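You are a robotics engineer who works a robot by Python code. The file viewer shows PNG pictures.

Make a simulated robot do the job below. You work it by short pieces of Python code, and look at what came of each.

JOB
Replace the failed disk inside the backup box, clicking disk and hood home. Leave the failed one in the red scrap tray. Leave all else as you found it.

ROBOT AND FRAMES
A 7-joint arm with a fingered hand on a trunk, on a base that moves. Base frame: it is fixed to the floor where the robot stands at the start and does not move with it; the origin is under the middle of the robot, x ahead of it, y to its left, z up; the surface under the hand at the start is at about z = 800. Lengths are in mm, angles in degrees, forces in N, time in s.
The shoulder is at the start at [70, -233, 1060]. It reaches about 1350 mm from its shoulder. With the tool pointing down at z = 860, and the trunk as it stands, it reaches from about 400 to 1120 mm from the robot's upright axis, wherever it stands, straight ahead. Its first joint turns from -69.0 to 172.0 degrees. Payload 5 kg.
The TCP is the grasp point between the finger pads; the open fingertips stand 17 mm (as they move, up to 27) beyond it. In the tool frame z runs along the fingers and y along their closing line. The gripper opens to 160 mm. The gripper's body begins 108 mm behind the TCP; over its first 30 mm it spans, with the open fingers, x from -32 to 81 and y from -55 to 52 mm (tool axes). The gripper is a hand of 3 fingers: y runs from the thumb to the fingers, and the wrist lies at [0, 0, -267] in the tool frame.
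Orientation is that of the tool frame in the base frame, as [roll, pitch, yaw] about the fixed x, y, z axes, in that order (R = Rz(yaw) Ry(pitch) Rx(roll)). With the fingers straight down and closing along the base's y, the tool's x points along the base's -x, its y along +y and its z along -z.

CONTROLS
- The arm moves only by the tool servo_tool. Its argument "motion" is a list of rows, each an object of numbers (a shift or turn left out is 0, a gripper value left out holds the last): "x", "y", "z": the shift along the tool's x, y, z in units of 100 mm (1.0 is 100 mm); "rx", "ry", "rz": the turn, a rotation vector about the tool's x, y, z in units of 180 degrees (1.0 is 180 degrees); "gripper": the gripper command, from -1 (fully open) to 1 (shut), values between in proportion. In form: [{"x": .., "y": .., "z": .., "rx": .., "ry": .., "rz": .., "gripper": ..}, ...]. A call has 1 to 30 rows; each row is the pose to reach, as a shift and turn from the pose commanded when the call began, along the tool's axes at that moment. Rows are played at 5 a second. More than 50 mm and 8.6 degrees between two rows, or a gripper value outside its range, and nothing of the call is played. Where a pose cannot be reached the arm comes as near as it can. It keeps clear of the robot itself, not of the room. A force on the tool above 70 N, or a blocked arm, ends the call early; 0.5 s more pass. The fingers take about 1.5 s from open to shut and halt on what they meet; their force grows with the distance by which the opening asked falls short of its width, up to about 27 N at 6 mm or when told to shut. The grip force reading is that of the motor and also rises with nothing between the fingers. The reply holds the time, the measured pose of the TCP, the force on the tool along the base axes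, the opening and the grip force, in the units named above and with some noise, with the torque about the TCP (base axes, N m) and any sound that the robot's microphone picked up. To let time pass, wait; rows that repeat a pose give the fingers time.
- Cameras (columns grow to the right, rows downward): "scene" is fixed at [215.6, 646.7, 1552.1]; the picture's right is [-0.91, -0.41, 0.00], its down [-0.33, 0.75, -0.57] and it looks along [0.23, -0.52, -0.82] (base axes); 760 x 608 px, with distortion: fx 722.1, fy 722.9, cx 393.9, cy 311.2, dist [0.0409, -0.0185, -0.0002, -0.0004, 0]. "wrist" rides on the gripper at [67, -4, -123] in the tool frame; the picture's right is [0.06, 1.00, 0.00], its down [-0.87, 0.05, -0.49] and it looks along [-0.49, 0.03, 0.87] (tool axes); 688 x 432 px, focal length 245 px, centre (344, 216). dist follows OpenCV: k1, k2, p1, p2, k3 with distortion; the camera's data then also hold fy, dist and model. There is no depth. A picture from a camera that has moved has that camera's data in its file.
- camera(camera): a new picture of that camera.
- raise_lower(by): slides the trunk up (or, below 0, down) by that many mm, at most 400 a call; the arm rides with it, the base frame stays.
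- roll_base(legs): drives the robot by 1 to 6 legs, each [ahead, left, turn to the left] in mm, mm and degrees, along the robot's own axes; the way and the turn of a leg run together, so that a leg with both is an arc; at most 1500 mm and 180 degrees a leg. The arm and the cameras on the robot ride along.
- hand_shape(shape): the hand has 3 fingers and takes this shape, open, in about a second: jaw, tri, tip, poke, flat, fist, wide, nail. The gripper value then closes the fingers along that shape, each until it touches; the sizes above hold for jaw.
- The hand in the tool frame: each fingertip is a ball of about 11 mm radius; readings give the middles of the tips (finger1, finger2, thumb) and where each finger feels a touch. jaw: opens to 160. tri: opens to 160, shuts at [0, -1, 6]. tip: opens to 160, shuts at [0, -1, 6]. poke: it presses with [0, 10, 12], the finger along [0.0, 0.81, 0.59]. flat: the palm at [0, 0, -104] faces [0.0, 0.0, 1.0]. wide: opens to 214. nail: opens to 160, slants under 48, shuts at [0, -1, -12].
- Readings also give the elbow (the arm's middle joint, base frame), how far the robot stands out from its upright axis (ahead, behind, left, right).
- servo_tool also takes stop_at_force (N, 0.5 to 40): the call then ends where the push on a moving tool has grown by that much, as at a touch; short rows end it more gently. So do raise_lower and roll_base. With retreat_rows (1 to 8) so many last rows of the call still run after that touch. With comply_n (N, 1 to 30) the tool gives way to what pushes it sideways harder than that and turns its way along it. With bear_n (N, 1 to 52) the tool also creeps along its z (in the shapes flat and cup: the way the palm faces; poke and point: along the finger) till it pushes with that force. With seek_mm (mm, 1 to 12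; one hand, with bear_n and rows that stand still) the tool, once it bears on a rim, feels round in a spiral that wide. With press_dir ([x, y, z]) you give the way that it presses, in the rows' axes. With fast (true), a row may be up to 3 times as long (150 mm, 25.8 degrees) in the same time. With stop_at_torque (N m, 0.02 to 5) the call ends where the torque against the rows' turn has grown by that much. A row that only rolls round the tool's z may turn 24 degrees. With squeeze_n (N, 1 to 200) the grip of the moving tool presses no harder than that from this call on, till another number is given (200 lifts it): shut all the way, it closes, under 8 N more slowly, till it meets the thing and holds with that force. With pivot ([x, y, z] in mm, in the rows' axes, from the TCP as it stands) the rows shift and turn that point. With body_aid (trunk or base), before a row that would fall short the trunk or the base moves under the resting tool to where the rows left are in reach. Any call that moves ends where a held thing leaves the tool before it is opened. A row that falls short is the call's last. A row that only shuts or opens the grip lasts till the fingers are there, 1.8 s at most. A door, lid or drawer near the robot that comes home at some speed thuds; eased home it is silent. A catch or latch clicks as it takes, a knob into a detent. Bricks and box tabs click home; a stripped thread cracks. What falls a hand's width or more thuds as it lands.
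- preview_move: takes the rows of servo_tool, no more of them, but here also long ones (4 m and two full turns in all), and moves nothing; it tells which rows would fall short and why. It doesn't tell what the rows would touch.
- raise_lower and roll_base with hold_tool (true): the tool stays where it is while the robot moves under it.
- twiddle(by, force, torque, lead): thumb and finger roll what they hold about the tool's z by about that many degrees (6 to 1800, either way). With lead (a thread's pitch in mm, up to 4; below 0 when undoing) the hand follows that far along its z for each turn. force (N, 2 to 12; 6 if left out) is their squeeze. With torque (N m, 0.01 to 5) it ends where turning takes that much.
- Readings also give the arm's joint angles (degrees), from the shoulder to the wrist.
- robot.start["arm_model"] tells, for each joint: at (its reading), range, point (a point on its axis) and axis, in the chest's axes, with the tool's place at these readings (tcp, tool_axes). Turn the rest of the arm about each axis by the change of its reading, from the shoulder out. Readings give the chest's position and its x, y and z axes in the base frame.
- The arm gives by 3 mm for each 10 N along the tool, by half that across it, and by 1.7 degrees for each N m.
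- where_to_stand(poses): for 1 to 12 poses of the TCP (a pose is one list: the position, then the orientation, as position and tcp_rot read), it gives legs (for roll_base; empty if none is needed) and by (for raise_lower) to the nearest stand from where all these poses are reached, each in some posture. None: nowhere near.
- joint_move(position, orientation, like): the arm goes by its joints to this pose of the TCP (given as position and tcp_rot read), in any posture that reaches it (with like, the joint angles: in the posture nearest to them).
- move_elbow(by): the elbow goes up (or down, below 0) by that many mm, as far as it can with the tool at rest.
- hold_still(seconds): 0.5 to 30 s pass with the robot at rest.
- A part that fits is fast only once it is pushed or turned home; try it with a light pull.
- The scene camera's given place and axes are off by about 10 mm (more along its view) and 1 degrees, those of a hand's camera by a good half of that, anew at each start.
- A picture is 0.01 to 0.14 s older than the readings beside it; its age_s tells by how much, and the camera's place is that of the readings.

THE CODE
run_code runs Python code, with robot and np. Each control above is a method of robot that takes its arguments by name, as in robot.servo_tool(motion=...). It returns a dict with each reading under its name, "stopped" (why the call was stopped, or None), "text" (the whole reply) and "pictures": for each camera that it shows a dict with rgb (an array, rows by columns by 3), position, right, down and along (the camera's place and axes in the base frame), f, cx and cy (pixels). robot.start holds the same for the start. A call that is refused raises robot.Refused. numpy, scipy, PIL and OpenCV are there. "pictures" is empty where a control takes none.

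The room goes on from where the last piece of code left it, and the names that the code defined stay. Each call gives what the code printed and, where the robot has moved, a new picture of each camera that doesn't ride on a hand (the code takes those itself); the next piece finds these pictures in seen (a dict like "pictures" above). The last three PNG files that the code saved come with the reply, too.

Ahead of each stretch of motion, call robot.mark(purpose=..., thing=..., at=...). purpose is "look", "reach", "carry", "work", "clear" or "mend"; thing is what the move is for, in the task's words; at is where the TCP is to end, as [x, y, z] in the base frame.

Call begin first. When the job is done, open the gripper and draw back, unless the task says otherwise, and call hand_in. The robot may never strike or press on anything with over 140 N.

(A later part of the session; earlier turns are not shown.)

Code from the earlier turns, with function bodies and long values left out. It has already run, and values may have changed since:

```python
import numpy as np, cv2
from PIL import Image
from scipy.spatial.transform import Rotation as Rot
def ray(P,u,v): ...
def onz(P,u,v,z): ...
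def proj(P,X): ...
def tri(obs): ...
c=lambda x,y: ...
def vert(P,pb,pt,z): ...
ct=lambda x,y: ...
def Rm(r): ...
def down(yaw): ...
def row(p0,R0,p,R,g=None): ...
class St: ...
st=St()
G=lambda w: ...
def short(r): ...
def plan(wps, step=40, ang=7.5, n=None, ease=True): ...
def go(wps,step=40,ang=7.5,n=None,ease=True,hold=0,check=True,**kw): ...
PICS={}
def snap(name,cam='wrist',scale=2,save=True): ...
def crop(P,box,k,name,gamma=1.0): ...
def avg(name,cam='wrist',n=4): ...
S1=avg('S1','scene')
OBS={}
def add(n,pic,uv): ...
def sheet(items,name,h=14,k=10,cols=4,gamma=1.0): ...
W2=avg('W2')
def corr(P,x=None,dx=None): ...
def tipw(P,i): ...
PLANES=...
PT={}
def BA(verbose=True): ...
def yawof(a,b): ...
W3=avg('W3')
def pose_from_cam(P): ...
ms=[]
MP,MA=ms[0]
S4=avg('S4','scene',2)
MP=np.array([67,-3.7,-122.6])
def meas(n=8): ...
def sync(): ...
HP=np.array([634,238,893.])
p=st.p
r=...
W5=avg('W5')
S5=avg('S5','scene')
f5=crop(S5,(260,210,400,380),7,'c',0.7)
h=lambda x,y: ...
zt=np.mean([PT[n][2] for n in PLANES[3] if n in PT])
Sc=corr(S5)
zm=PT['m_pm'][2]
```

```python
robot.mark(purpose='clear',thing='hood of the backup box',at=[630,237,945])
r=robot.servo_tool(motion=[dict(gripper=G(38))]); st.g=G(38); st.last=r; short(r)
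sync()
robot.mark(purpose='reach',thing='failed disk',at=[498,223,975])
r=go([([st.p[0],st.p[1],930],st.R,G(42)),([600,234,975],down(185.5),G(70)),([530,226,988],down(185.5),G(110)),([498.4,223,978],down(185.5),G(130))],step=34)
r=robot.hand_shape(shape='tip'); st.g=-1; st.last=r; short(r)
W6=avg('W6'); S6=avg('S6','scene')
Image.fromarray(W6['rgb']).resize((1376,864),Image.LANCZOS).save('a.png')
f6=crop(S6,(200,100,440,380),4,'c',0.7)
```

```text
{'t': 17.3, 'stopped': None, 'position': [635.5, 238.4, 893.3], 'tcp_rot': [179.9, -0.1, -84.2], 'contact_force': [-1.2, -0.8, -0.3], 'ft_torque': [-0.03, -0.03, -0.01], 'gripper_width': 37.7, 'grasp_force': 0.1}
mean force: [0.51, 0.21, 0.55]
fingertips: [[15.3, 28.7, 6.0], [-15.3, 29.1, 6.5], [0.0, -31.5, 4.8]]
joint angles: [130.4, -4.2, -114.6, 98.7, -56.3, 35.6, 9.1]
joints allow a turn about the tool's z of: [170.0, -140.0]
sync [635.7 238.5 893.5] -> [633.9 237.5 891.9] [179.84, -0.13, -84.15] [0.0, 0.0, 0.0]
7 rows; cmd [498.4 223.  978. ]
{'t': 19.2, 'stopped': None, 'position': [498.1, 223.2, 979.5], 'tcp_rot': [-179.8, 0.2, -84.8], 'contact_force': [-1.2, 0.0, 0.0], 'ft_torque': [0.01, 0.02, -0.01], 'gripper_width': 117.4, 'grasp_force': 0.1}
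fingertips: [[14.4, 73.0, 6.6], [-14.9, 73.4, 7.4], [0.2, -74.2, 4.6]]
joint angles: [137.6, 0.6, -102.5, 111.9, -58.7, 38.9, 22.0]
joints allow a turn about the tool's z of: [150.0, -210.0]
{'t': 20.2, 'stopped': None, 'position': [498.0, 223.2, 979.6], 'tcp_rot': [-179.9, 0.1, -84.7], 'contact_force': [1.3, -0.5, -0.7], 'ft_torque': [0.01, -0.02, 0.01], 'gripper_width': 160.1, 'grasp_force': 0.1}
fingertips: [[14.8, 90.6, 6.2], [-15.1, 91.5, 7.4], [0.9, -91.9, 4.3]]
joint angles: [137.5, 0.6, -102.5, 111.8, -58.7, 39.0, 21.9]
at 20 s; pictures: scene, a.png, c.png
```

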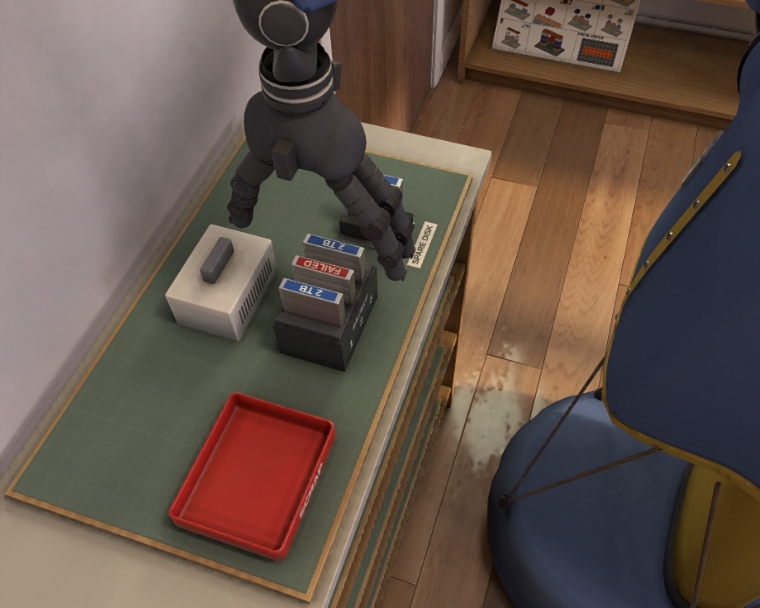

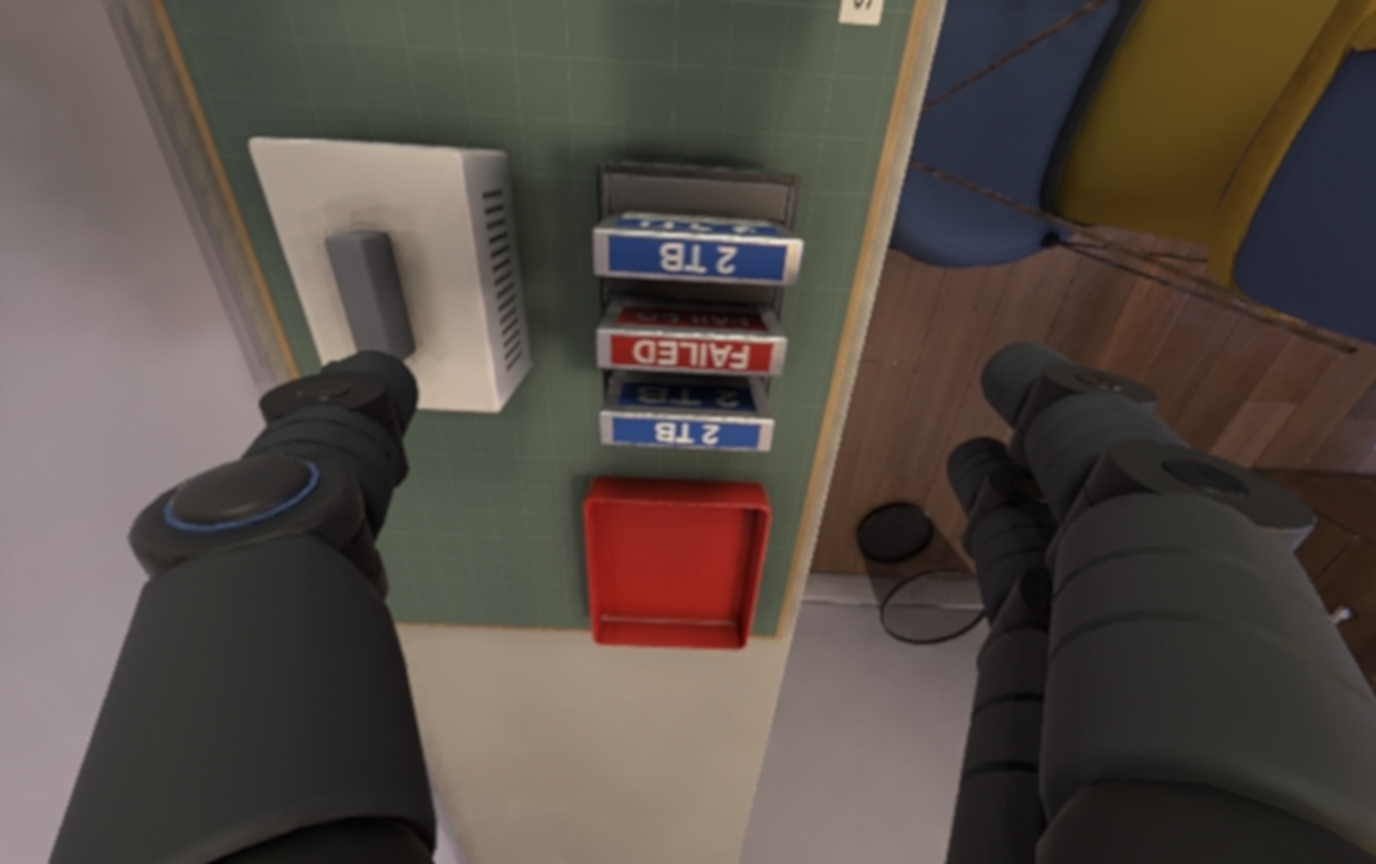

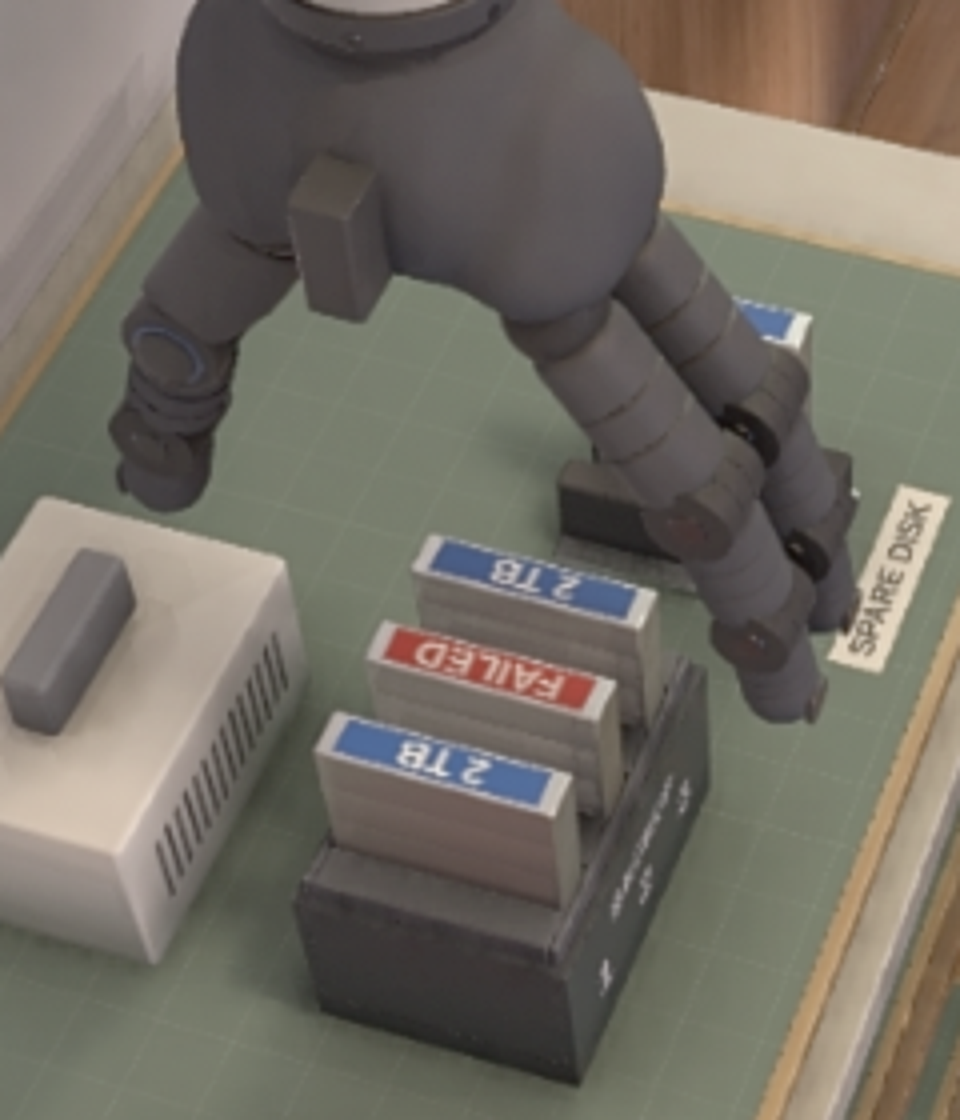

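```python
print(pose_from_cam(W6)[0])
st.p=st.p+np.array([-0.3,0.2,1.3])
robot.mark(purpose='reach',thing='failed disk',at=[498,223,915])
r=go([([498.4,223,950],down(185.6),G(90))],n=4)
W7=avg('W7'); S7=avg('S7','scene')
Image.fromarray(W7['rgb']).resize((1376,864),Image.LANCZOS).save('a.png')
f6=crop(W6,(285,70,415,235),7,'b',0.8)
f7=crop(S7,(220,140,420,380),5,'c',0.7)
print(pose_from_cam(W7)[0])
```

```text
[497.  224.2 979.5]
4 rows; cmd [498.4 223.  950. ]
{'t': 21.5, 'stopped': None, 'position': [496.5, 222.1, 949.9], 'tcp_rot': [-179.9, 0.1, -84.7], 'contact_force': [0.5, 0.0, -0.4], 'ft_torque': [0.03, -0.04, 0.02], 'gripper_width': 104.6, 'grasp_force': 0.0}
fingertips: [[14.9, 59.1, 5.9], [-15.1, 58.4, 6.4], [0.3, -65.0, 4.8]]
joint angles: [135.4, 0.1, -103.2, 113.2, -58.2, 36.0, 22.9]
joints allow a turn about the tool's z of: [150.0, -210.0]
[496.  222.4 949.7]
at 22 s; pictures: scene, a.png, b.png, c.png
```

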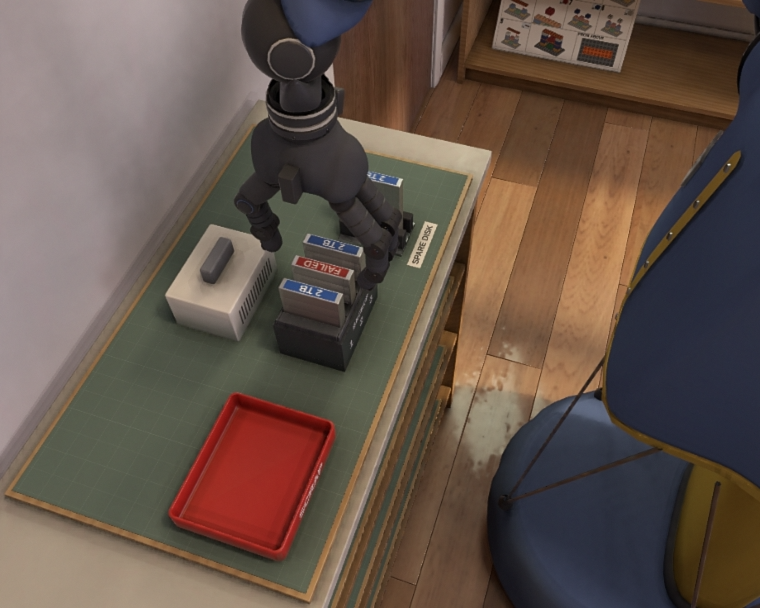

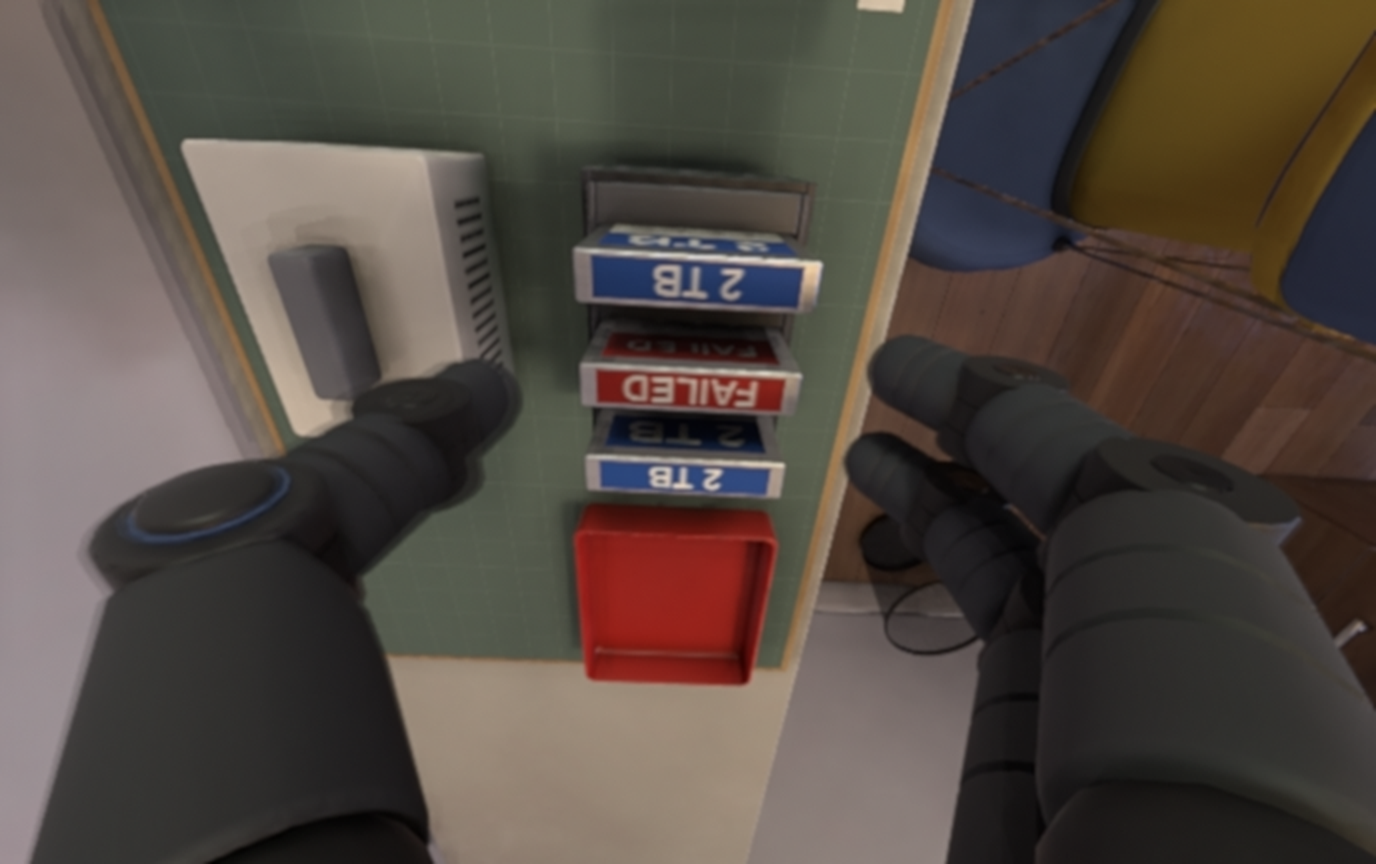

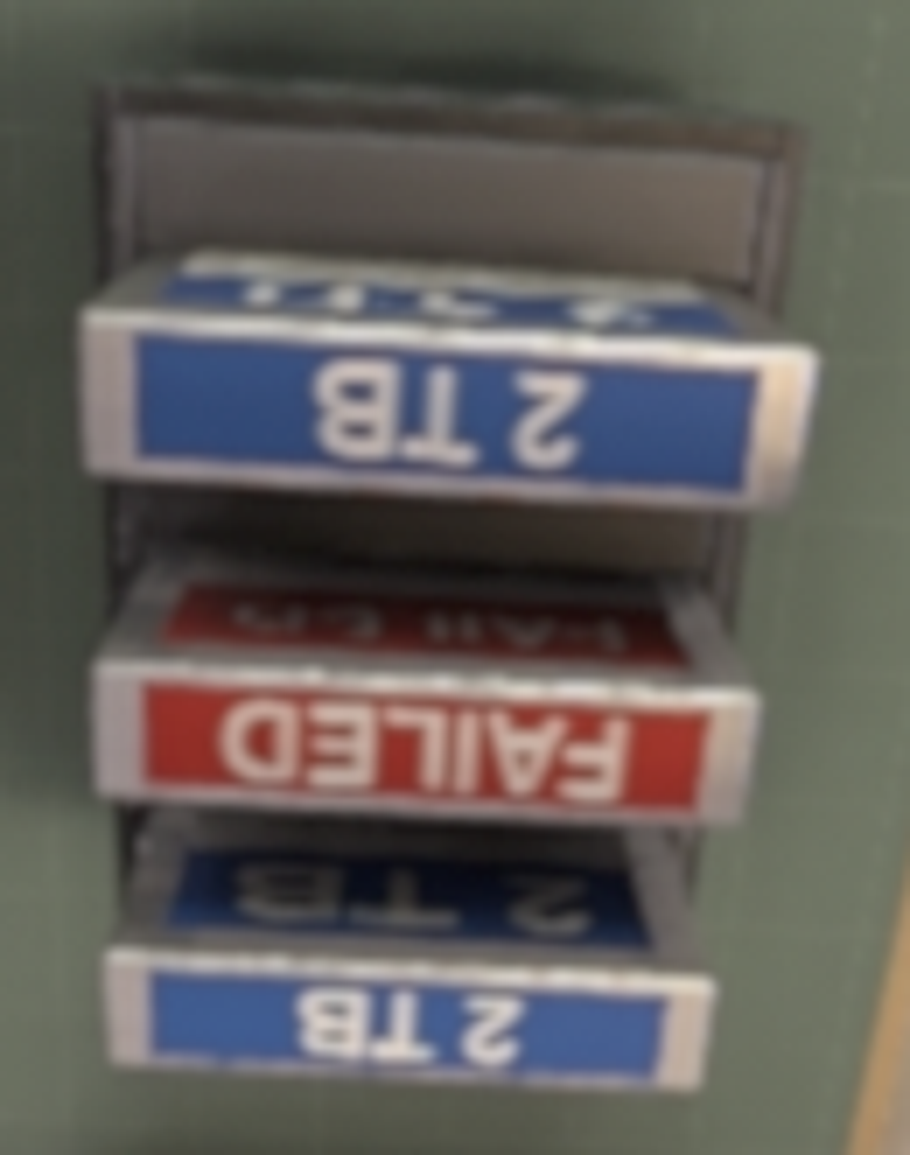

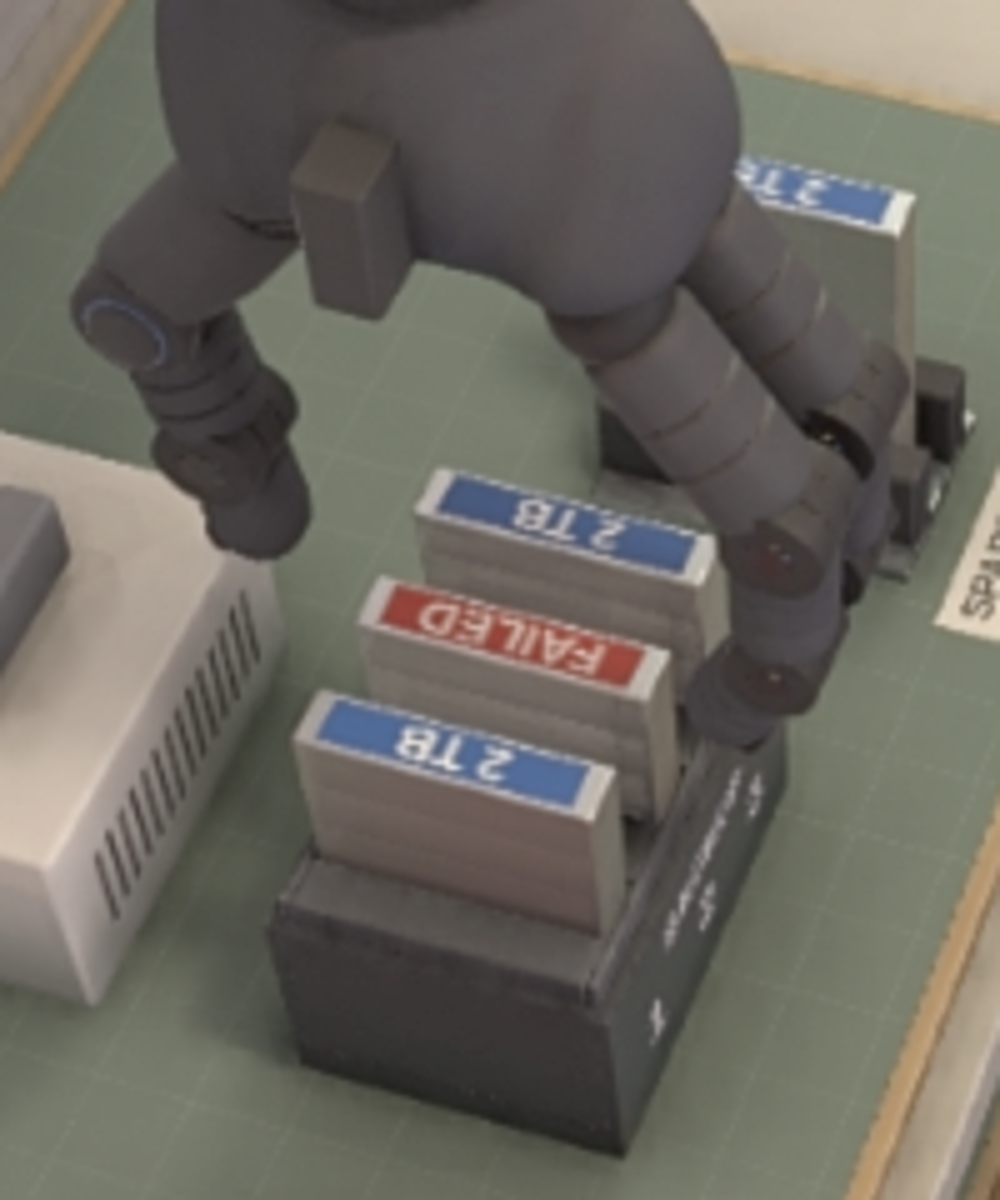

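```python
W7=avg('W7'); S7=avg('S7','scene')
Image.fromarray((255*(W7['rgb']/255.)**0.7).astype(np.uint8)).resize((1376,864),Image.LANCZOS).save('a.png')
for n,a in dict(d3_pm=(80,312),d3_mm=(820,347),d3_mp=(797,510),d3_pp=(85,472),f_pm=(93,658),f_mm=(760,691),f_mp=(741,829),f_pp=(97,797),d1_pm=(105,948),d1_mm=(717,980),d1_mp=(702,1092),d1_pp=(109,1062)).items(): add(n,'W6',f6(*a))
BA(False)
for a in ('f','d1','d3','sp'):
    q=np.array([PT[f'{a}_{b}'] for b in('pp','pm','mm','mp')]); print(a,q.mean(0),q.round(1).tolist(),yawof(a+'_pp',a+'_mp'),yawof(a+'_pm',a+'_mm'))
def toolray(u,v):
    P=dict(position=MP,right=MA[:,0],down=MA[:,1],along=MA[:,2],f=244.6,cx=344.,cy=216.); return ray(corr(P),u,v)
def onx(u,v,x):
    o,d=toolray(u,v); return o+d*(x-o[0])/d[0]
print('f1',onx(*h(1012,372),28),onx(*h(1197,470),30),'thumb',onx(*h(413,398),14),onx(*h(208,500),17))
def lean(yaw,th): # th>0: wrist toward the camera side (tool +x)
    return down(yaw)*Rot.from_rotvec([0,-np.radians(th),0])
for th in (45,-45):
    R=lean(185.5,th); print(th,R.apply([0,0,1]).round(2).tolist())
    pts=[[498,223,912],[498,223,1030],[476,440,1030],[476,440,900],[476,440,960],[509,64,1000],[509,64,902],[509,64,1030],[498,223,1030]]
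    print(robot.preview_move(motion=[row(st.p,st.R,p,R) for p in pts])['text'])
print('table edge',[onz(corr(S1),*p,808) for p in ((259,100),(130,297),(10,480))], onz(corr(W2),*h(135,0),808),onz(corr(W2),*h(300,440),808))
```

```text
S [-2.46, -5.03, 1.16, -0.19, -0.24, 0.25] W [-2.7, -0.05, 4.74, -0.25, 0.1, 0.18] cost 28.453149467700626 sd [2.58, 2.63, 2.96, 0.18, 0.17, 0.14, 0.6, 0.55, 0.7, 0.12, 0.14, 0.13] [0.7 0.7 0.9]
f [498.5 223.4 926. ] [[532.0, 233.7, 926.2], [533.6, 219.7, 925.9], [465.0, 212.4, 925.9], [463.3, 227.9, 925.9]] (np.float64(4.77), np.float64(68.9)) (np.float64(6.0), np.float64(69.0))
d1 [495.1 257.1 925.9] [[528.9, 267.5, 926.0], [530.3, 252.9, 925.8], [461.4, 246.7, 925.9], [459.9, 261.3, 925.9]] (np.float64(5.13), np.float64(69.3)) (np.float64(5.15), np.float64(69.2))
d3 [501.5 189.6 926.1] [[535.4, 199.6, 926.4], [536.8, 186.2, 925.8], [467.8, 178.8, 926.0], [466.2, 193.8, 926.1]] (np.float64(4.84), np.float64(69.4)) (np.float64(6.11), np.float64(69.4))
sp [509.   64.1 916. ] [[542.7, 75.2, 916.1], [544.3, 59.8, 915.9], [475.3, 53.3, 916.0], [473.7, 68.2, 915.8]] (np.float64(5.85), np.float64(69.3)) (np.float64(5.34), np.float64(69.3))
f1 [ 28.   65.4 -21.2] [ 30.   67.7 -61.2] thumb [ 14.  -64.3 -20.5] [ 17.  -73.  -61.7]
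45 [-0.07, 0.7, -0.71]
every row is in reach
fingertips at the last pose, as now bent (base frame): [[445.0, 212.0, 1014.0], [443.0, 234.0, 1035.0], [558.0, 232.0, 1026.0]]
-45 [0.07, -0.7, -0.71]
would fall short: row 1, 2, 3, 4, 5, 6, 7, 8, 9 (row 1: the arm would meet the robot's body; short by 23.0 mm and 27.0 degrees; no clear posture reaches the last pose from here; it does with the base 212.0 mm ahead and 212.0 to the left; it does with the tool turned by [30.0, 3.0, 0.0] degrees about the base axes; with body_aid the robot looks for a place from which the rows are in reach)
fingertips at the last pose, as now bent (base frame): [[446.0, 203.0, 1035.0], [444.0, 224.0, 1013.0], [559.0, 225.0, 1026.0]]
table edge [array([ 794.3, -112.5,  808. ]), array([751.6, 286.6, 808. ]), array([723. , 539.5, 808. ])] [778.1 135.  808. ] [757. 381. 808.]
at 22 s; pictures: scene, a.png
```

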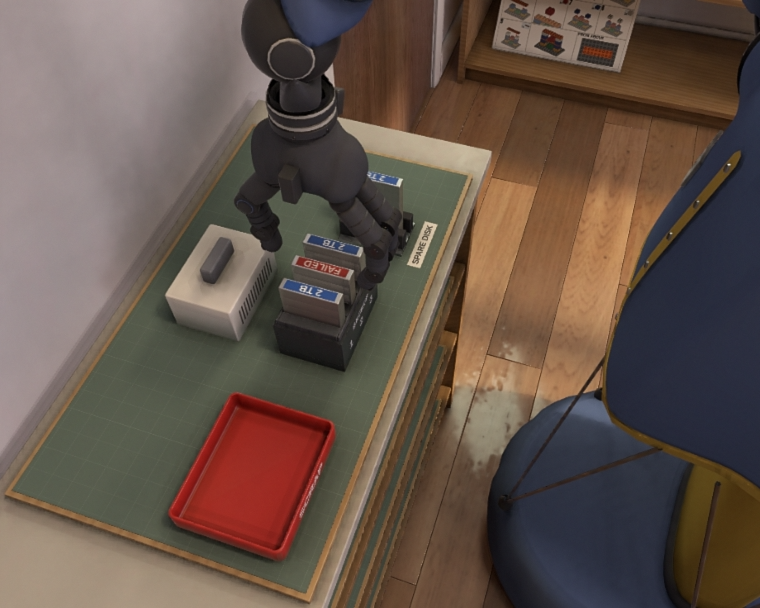

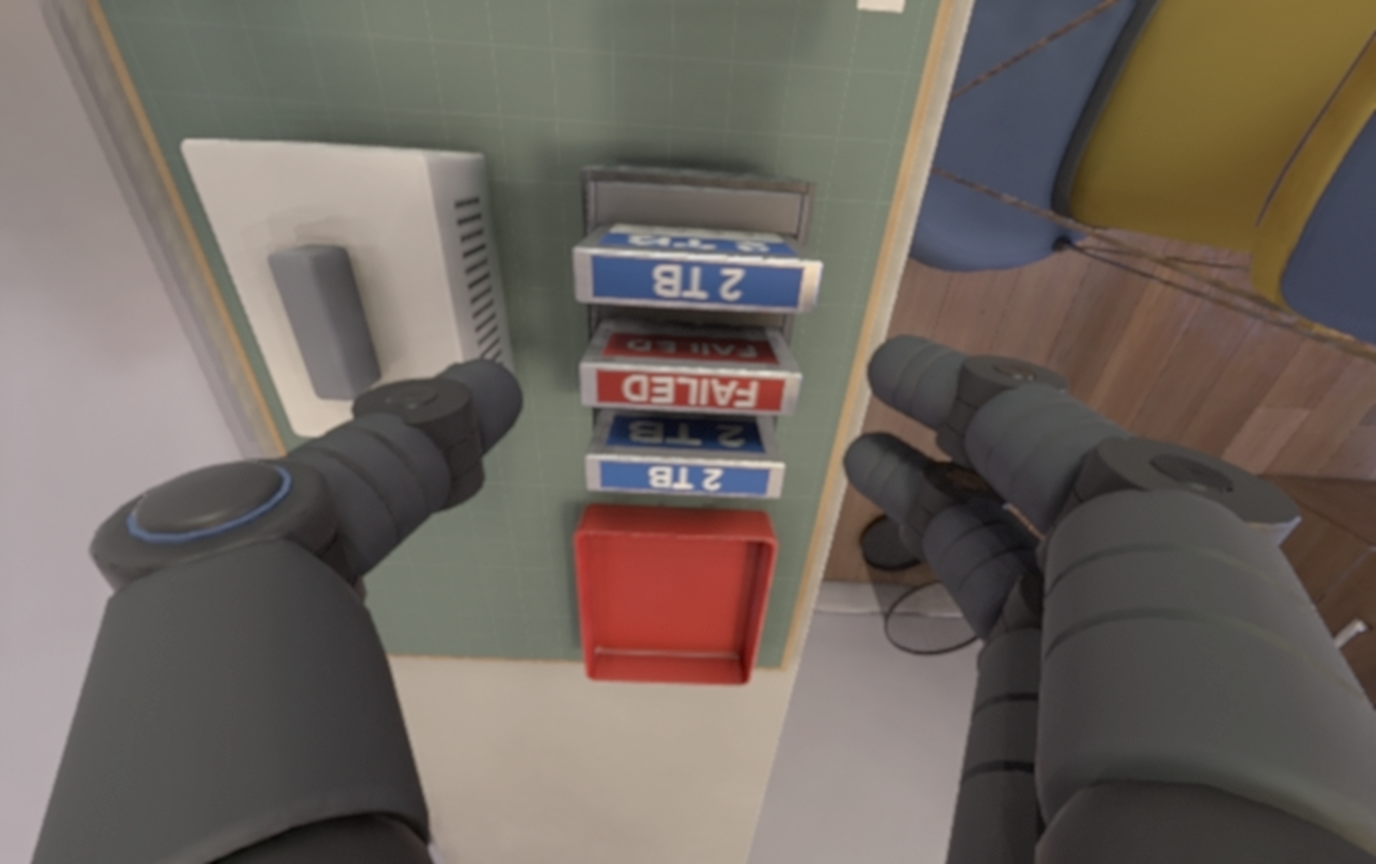

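```python
pm,Rmm=pose_from_cam(W7); print(pm,Rmm.as_euler('xyz',degrees=True))
st.p=np.mean([pm,pm,[496.5,222.1,949.9],[496.0,222.4,949.7],[497.6,223.3,950]],0); st.R=Rmm
RL=lean(185.5,45); TIPM=np.array([0,-0.5,5.8])
FC=np.array([498.5,223.3,906.0]); FG=FC-RL.apply(TIPM); print(FG)
robot.mark(purpose='reach',thing='failed disk',at=FG.round().tolist())
r=go([(FG+[0,0,12],lean(185.5,40),G(90)),(FG,RL,G(86))],n=9,hold=1,stop_at_force=5)
W8=avg('W8'); S8=avg('S8','scene')
Image.fromarray((255*(W8['rgb']/255.)**0.7).astype(np.uint8)).resize((1376,864),Image.LANCZOS).save('a.png')
f8=crop(S8,(220,120,440,380),4,'c',0.7)
print(pose_from_cam(W8)[0],(RL.inv()*pose_from_cam(W8)[1]).as_rotvec(degrees=True))
```

```text
[496.  222.4 949.7] [179.9   0.1 -84.6]
[498.4 219.2 910.1]
10 rows; cmd [498.4 219.2 910.1]
{'t': 24.5, 'stopped': None, 'position': [499.8, 219.6, 910.7], 'tcp_rot': [-179.3, 44.8, -84.2], 'contact_force': [1.1, 0.2, -0.2], 'ft_torque': [0.01, 0.0, 0.02], 'gripper_width': 87.1, 'grasp_force': 0.0}
fingertips: [[14.2, 54.3, 5.5], [-14.9, 54.7, 5.8], [-0.6, -54.8, 4.8]]
joint angles: [113.2, 26.1, -101.3, 130.7, -31.6, 4.1, 16.6]
joints allow a turn about the tool's z of: [160.0, -190.0]
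[499.3 219.4 911.1] [ 0.3  0.2 -0.3]
at 24 s; pictures: scene, a.png, c.png
```

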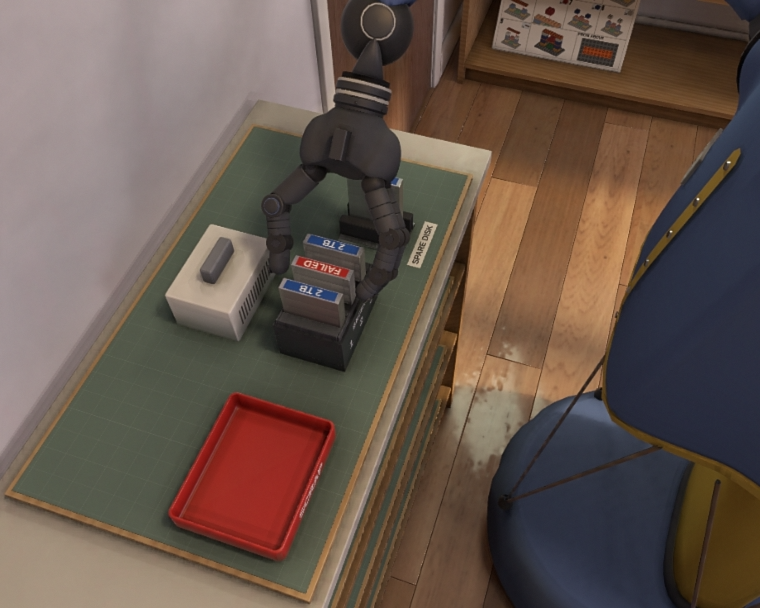

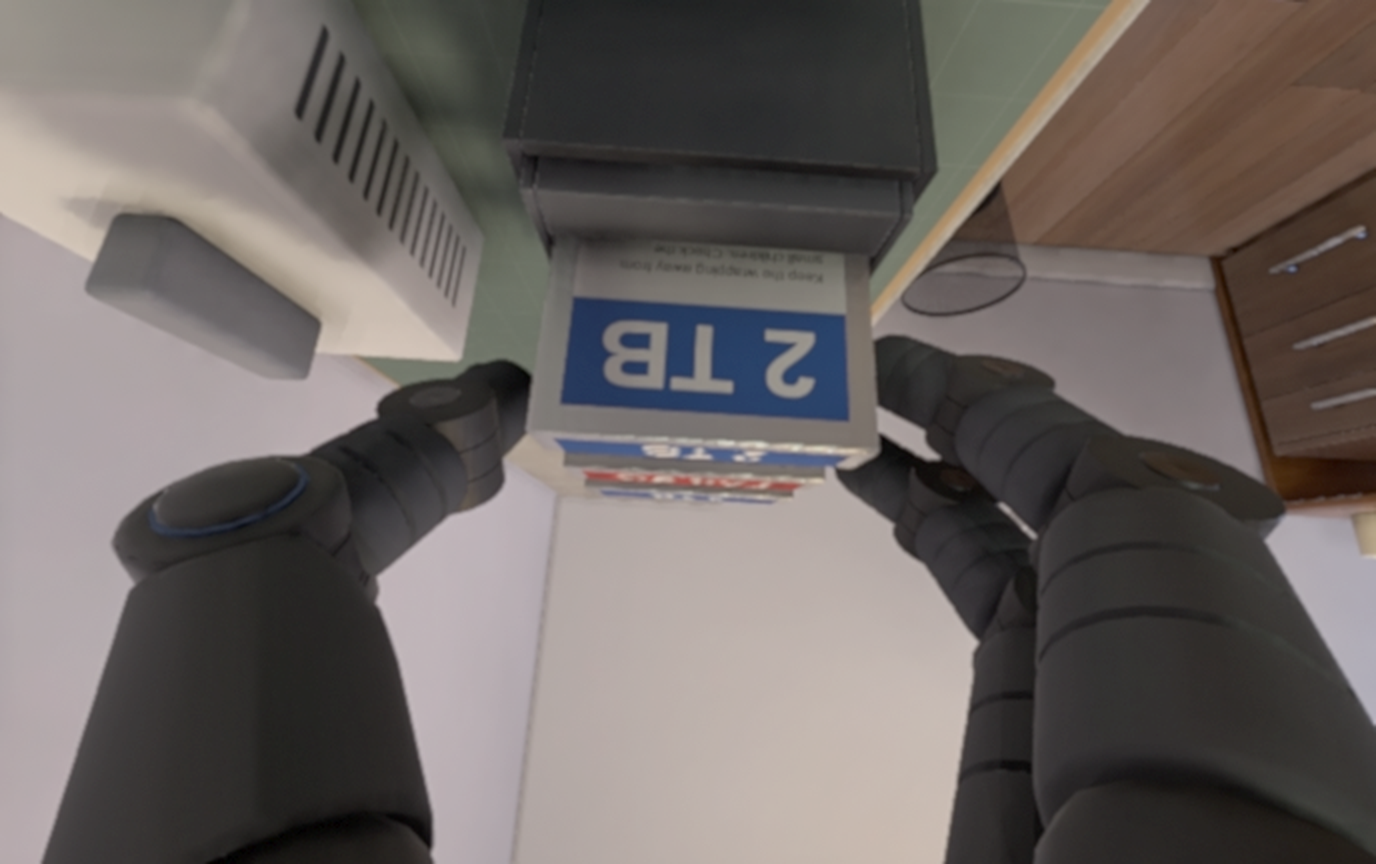

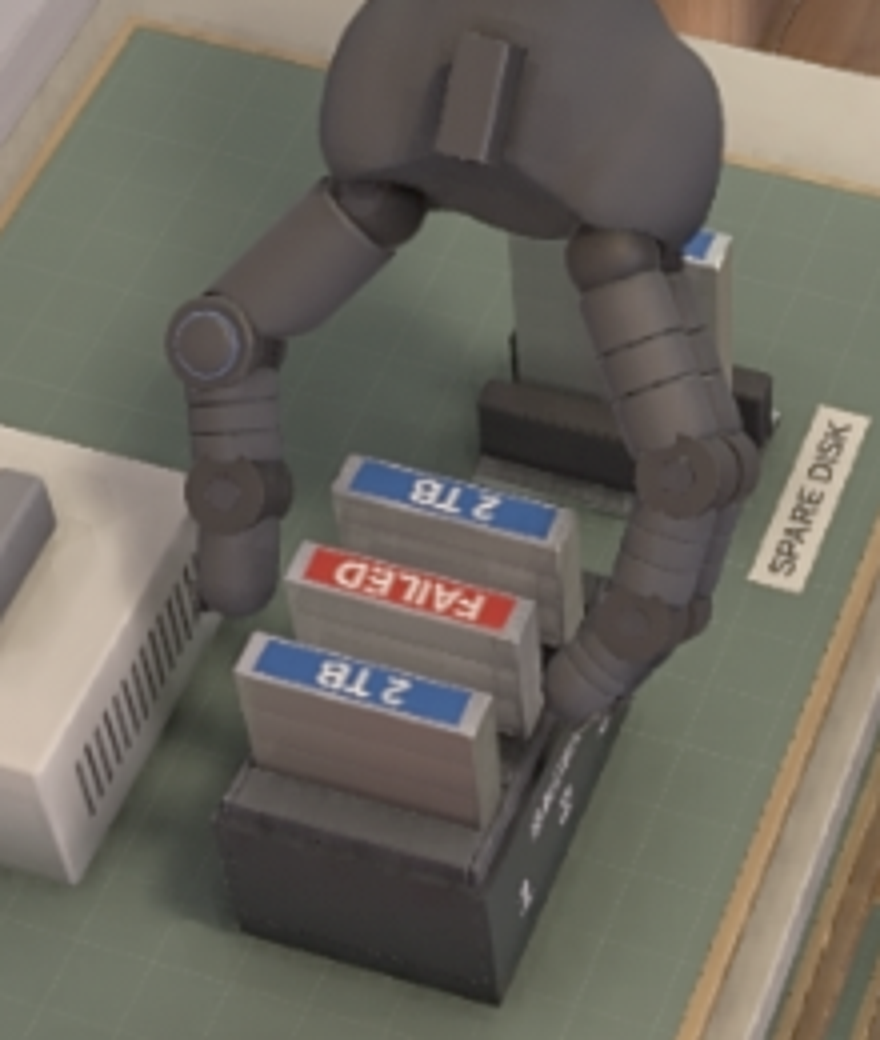

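```python
for i,uv in ((2,f8(237,575)),(1,f8(588,680))): print(i,tipw(S8,i),proj(corr(S8),tipw(S8,i)),np.array(uv))
its=[]
for n in ('d3_pm','d3_mm','d3_pp','d3_mp','f_pm','f_mm','d1_pp','d1_mp'):
    u,v=proj(corr(W8),PT[n])[0]; its.append(('W8',u,v))
sheet(its,'a',gamma=0.7)
```

```text
2 [554.  228.5 908.2] [[277.9 264.3]] [278.9 263.4]
1 [443.9 229.1 916.6] [[364.6 291.8]] [366.6 289.6]
at 24 s; pictures: a.png
```

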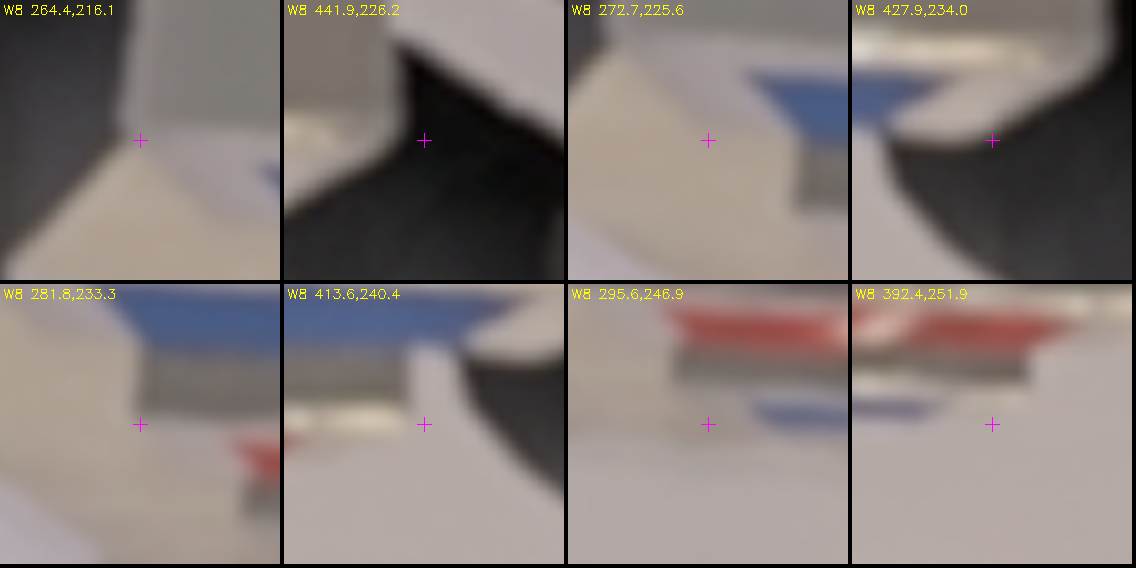

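```python
robot.mark(purpose='reach',thing='failed disk',at=FG.round().tolist())
r=robot.servo_tool(motion=[dict(gripper=1.0)],squeeze_n=20); st.g=1.0; st.last=r; short(r)
print([ (np.array(r['position'])+Rm(r).apply(t)).round(1).tolist() for t in r['touch'] if t is not None and len(t)==3])
W9=avg('W9'); S9=avg('S9','scene')
Image.fromarray((255*(W9['rgb']/255.)**0.7).astype(np.uint8)).resize((1376,864),Image.LANCZOS).save('a.png')
f8=crop(S9,(250,190,420,380),6,'c',0.7)
print(pose_from_cam(W9)[0])
```

```text
{'t': 26.2, 'stopped': None, 'position': [499.7, 219.0, 909.4], 'tcp_rot': [-179.6, 44.7, -84.1], 'contact_force': [-1.6, 0.6, -0.4], 'ft_torque': [-0.05, 0.05, 0.1], 'gripper_width': 64.0, 'grasp_force': 20.4}
mean force: [-0.39, -0.08, 0.06]
fingertips: [[14.5, 42.5, 5.8], [-14.7, 44.4, 5.8], [-0.1, -43.3, 4.2]]
touch: [[11.7, 36.0, 9.0], [-14.1, 36.3, 5.2], [-0.1, -34.4, 3.9]]
joint angles: [113.1, 26.1, -101.3, 130.5, -31.6, 4.5, 16.3]
joints allow a turn about the tool's z of: [160.0, -190.0]
[[464.1, 213.5, 894.6], [462.2, 229.1, 915.4], [533.7, 225.2, 906.9]]
[498.9 219.  908.2]
at 26 s; pictures: scene, a.png, c.png
```

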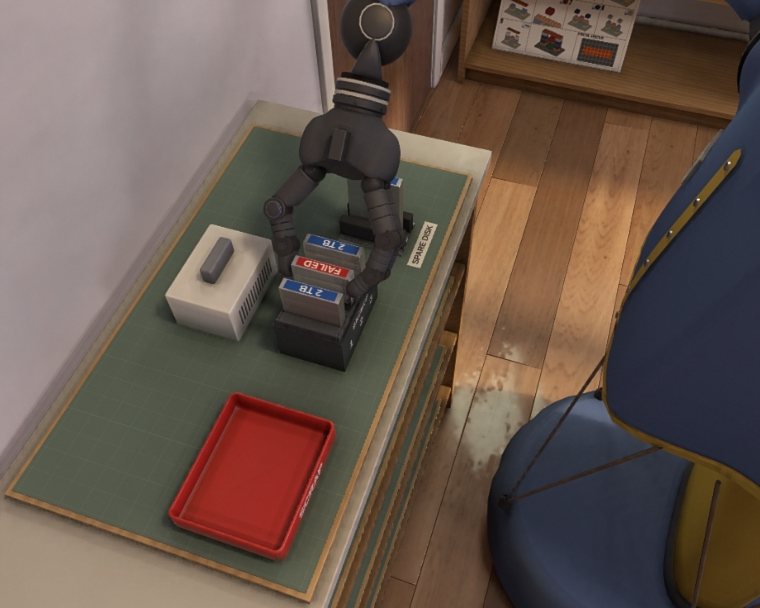

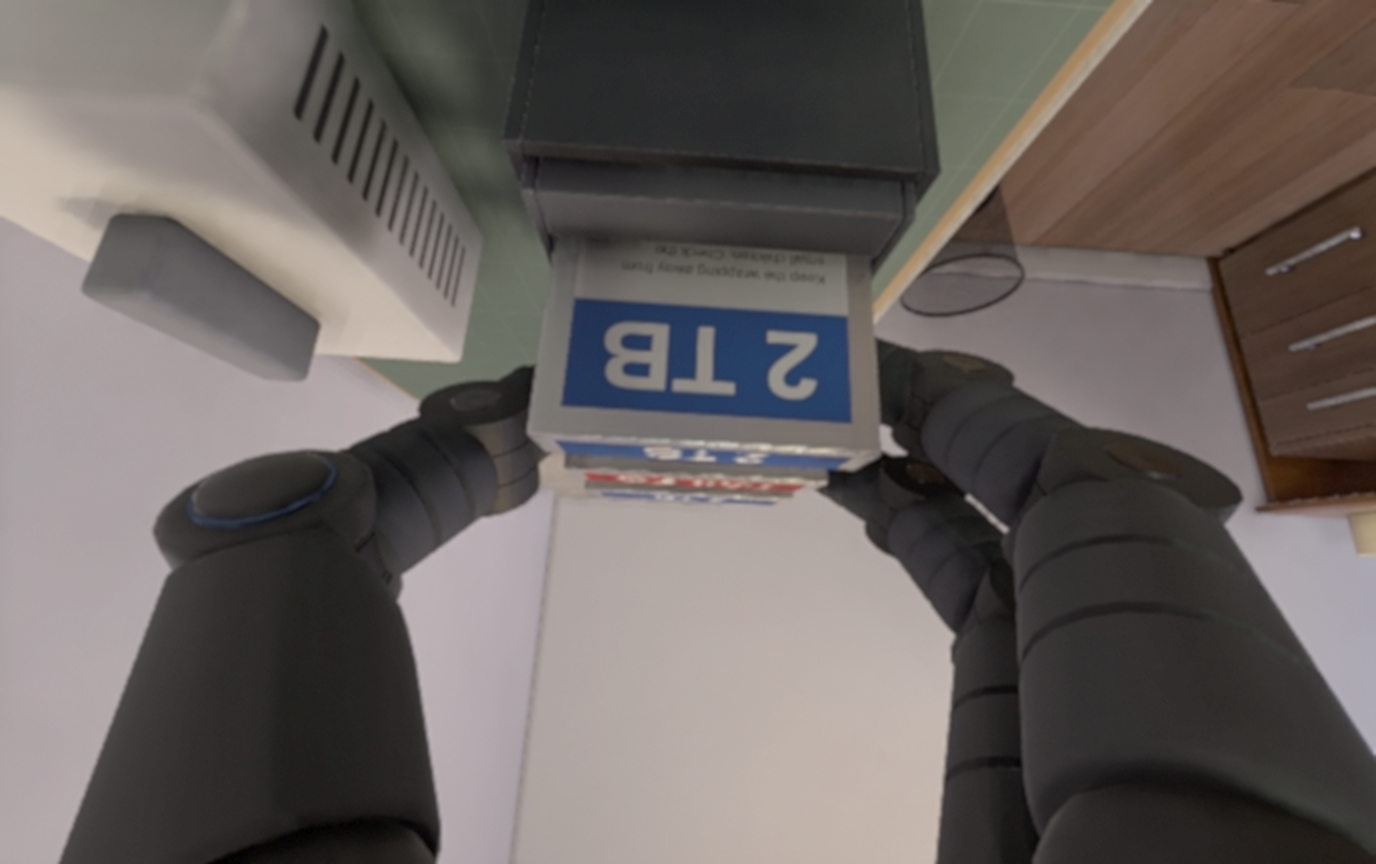

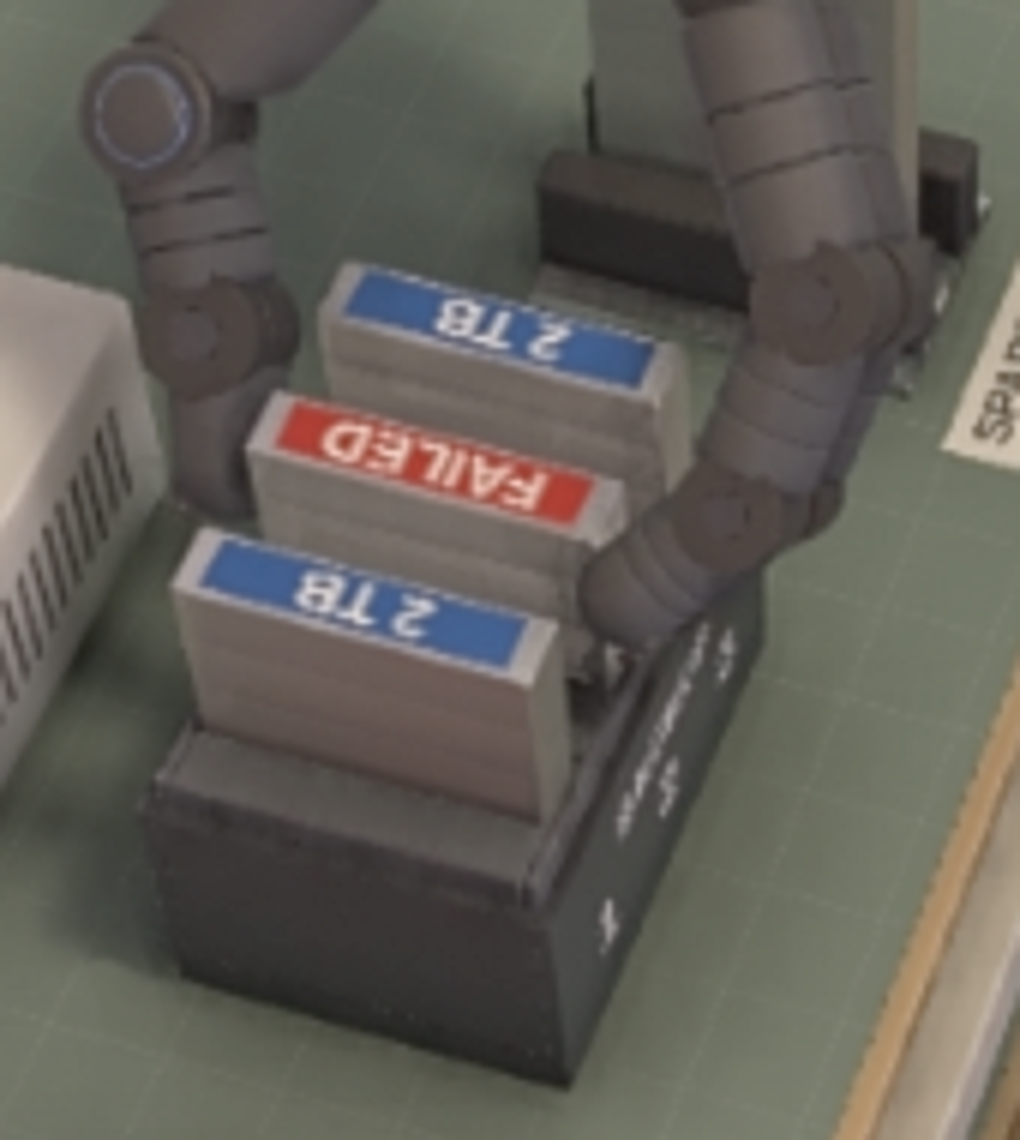

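```python
FGRIP=(st.p.copy(),st.R)
robot.mark(purpose='work',thing='failed disk',at=(FG+[0,0,24]).round().tolist())
r=go([(st.p+[0,0,24],st.R)],n=7,ease=False,stop_at_force=25)
W10=avg('W10'); S10=avg('S10','scene')
Image.fromarray((255*(W10['rgb']/255.)**0.7).astype(np.uint8)).resize((1376,864),Image.LANCZOS).save('a.png')
f8=crop(S10,(250,190,420,380),6,'c',0.7)
print(pose_from_cam(W10)[0])
```

```text
7 rows; cmd [498.4 219.2 934.1]
{'t': 27.9, 'stopped': None, 'position': [501.5, 220.1, 931.8], 'tcp_rot': [-179.8, 44.8, -84.2], 'contact_force': [-3.5, -1.9, -3.1], 'ft_torque': [-0.13, 0.2, 0.09], 'gripper_width': 63.4, 'grasp_force': 20.8}
fingertips: [[14.7, 41.7, 5.5], [-14.7, 44.4, 5.8], [0.3, -43.1, 5.2]]
touch: [[11.8, 36.4, 8.5], [-14.4, 36.1, 4.9], [0.0, -34.1, 5.1]]
joint angles: [114.9, 26.3, -100.3, 130.0, -32.0, 6.7, 17.9]
joints allow a turn about the tool's z of: [150.0, -190.0]
heard: pop
[499.7 219.9 931.2]
at 28 s; pictures: scene, a.png, c.png
```

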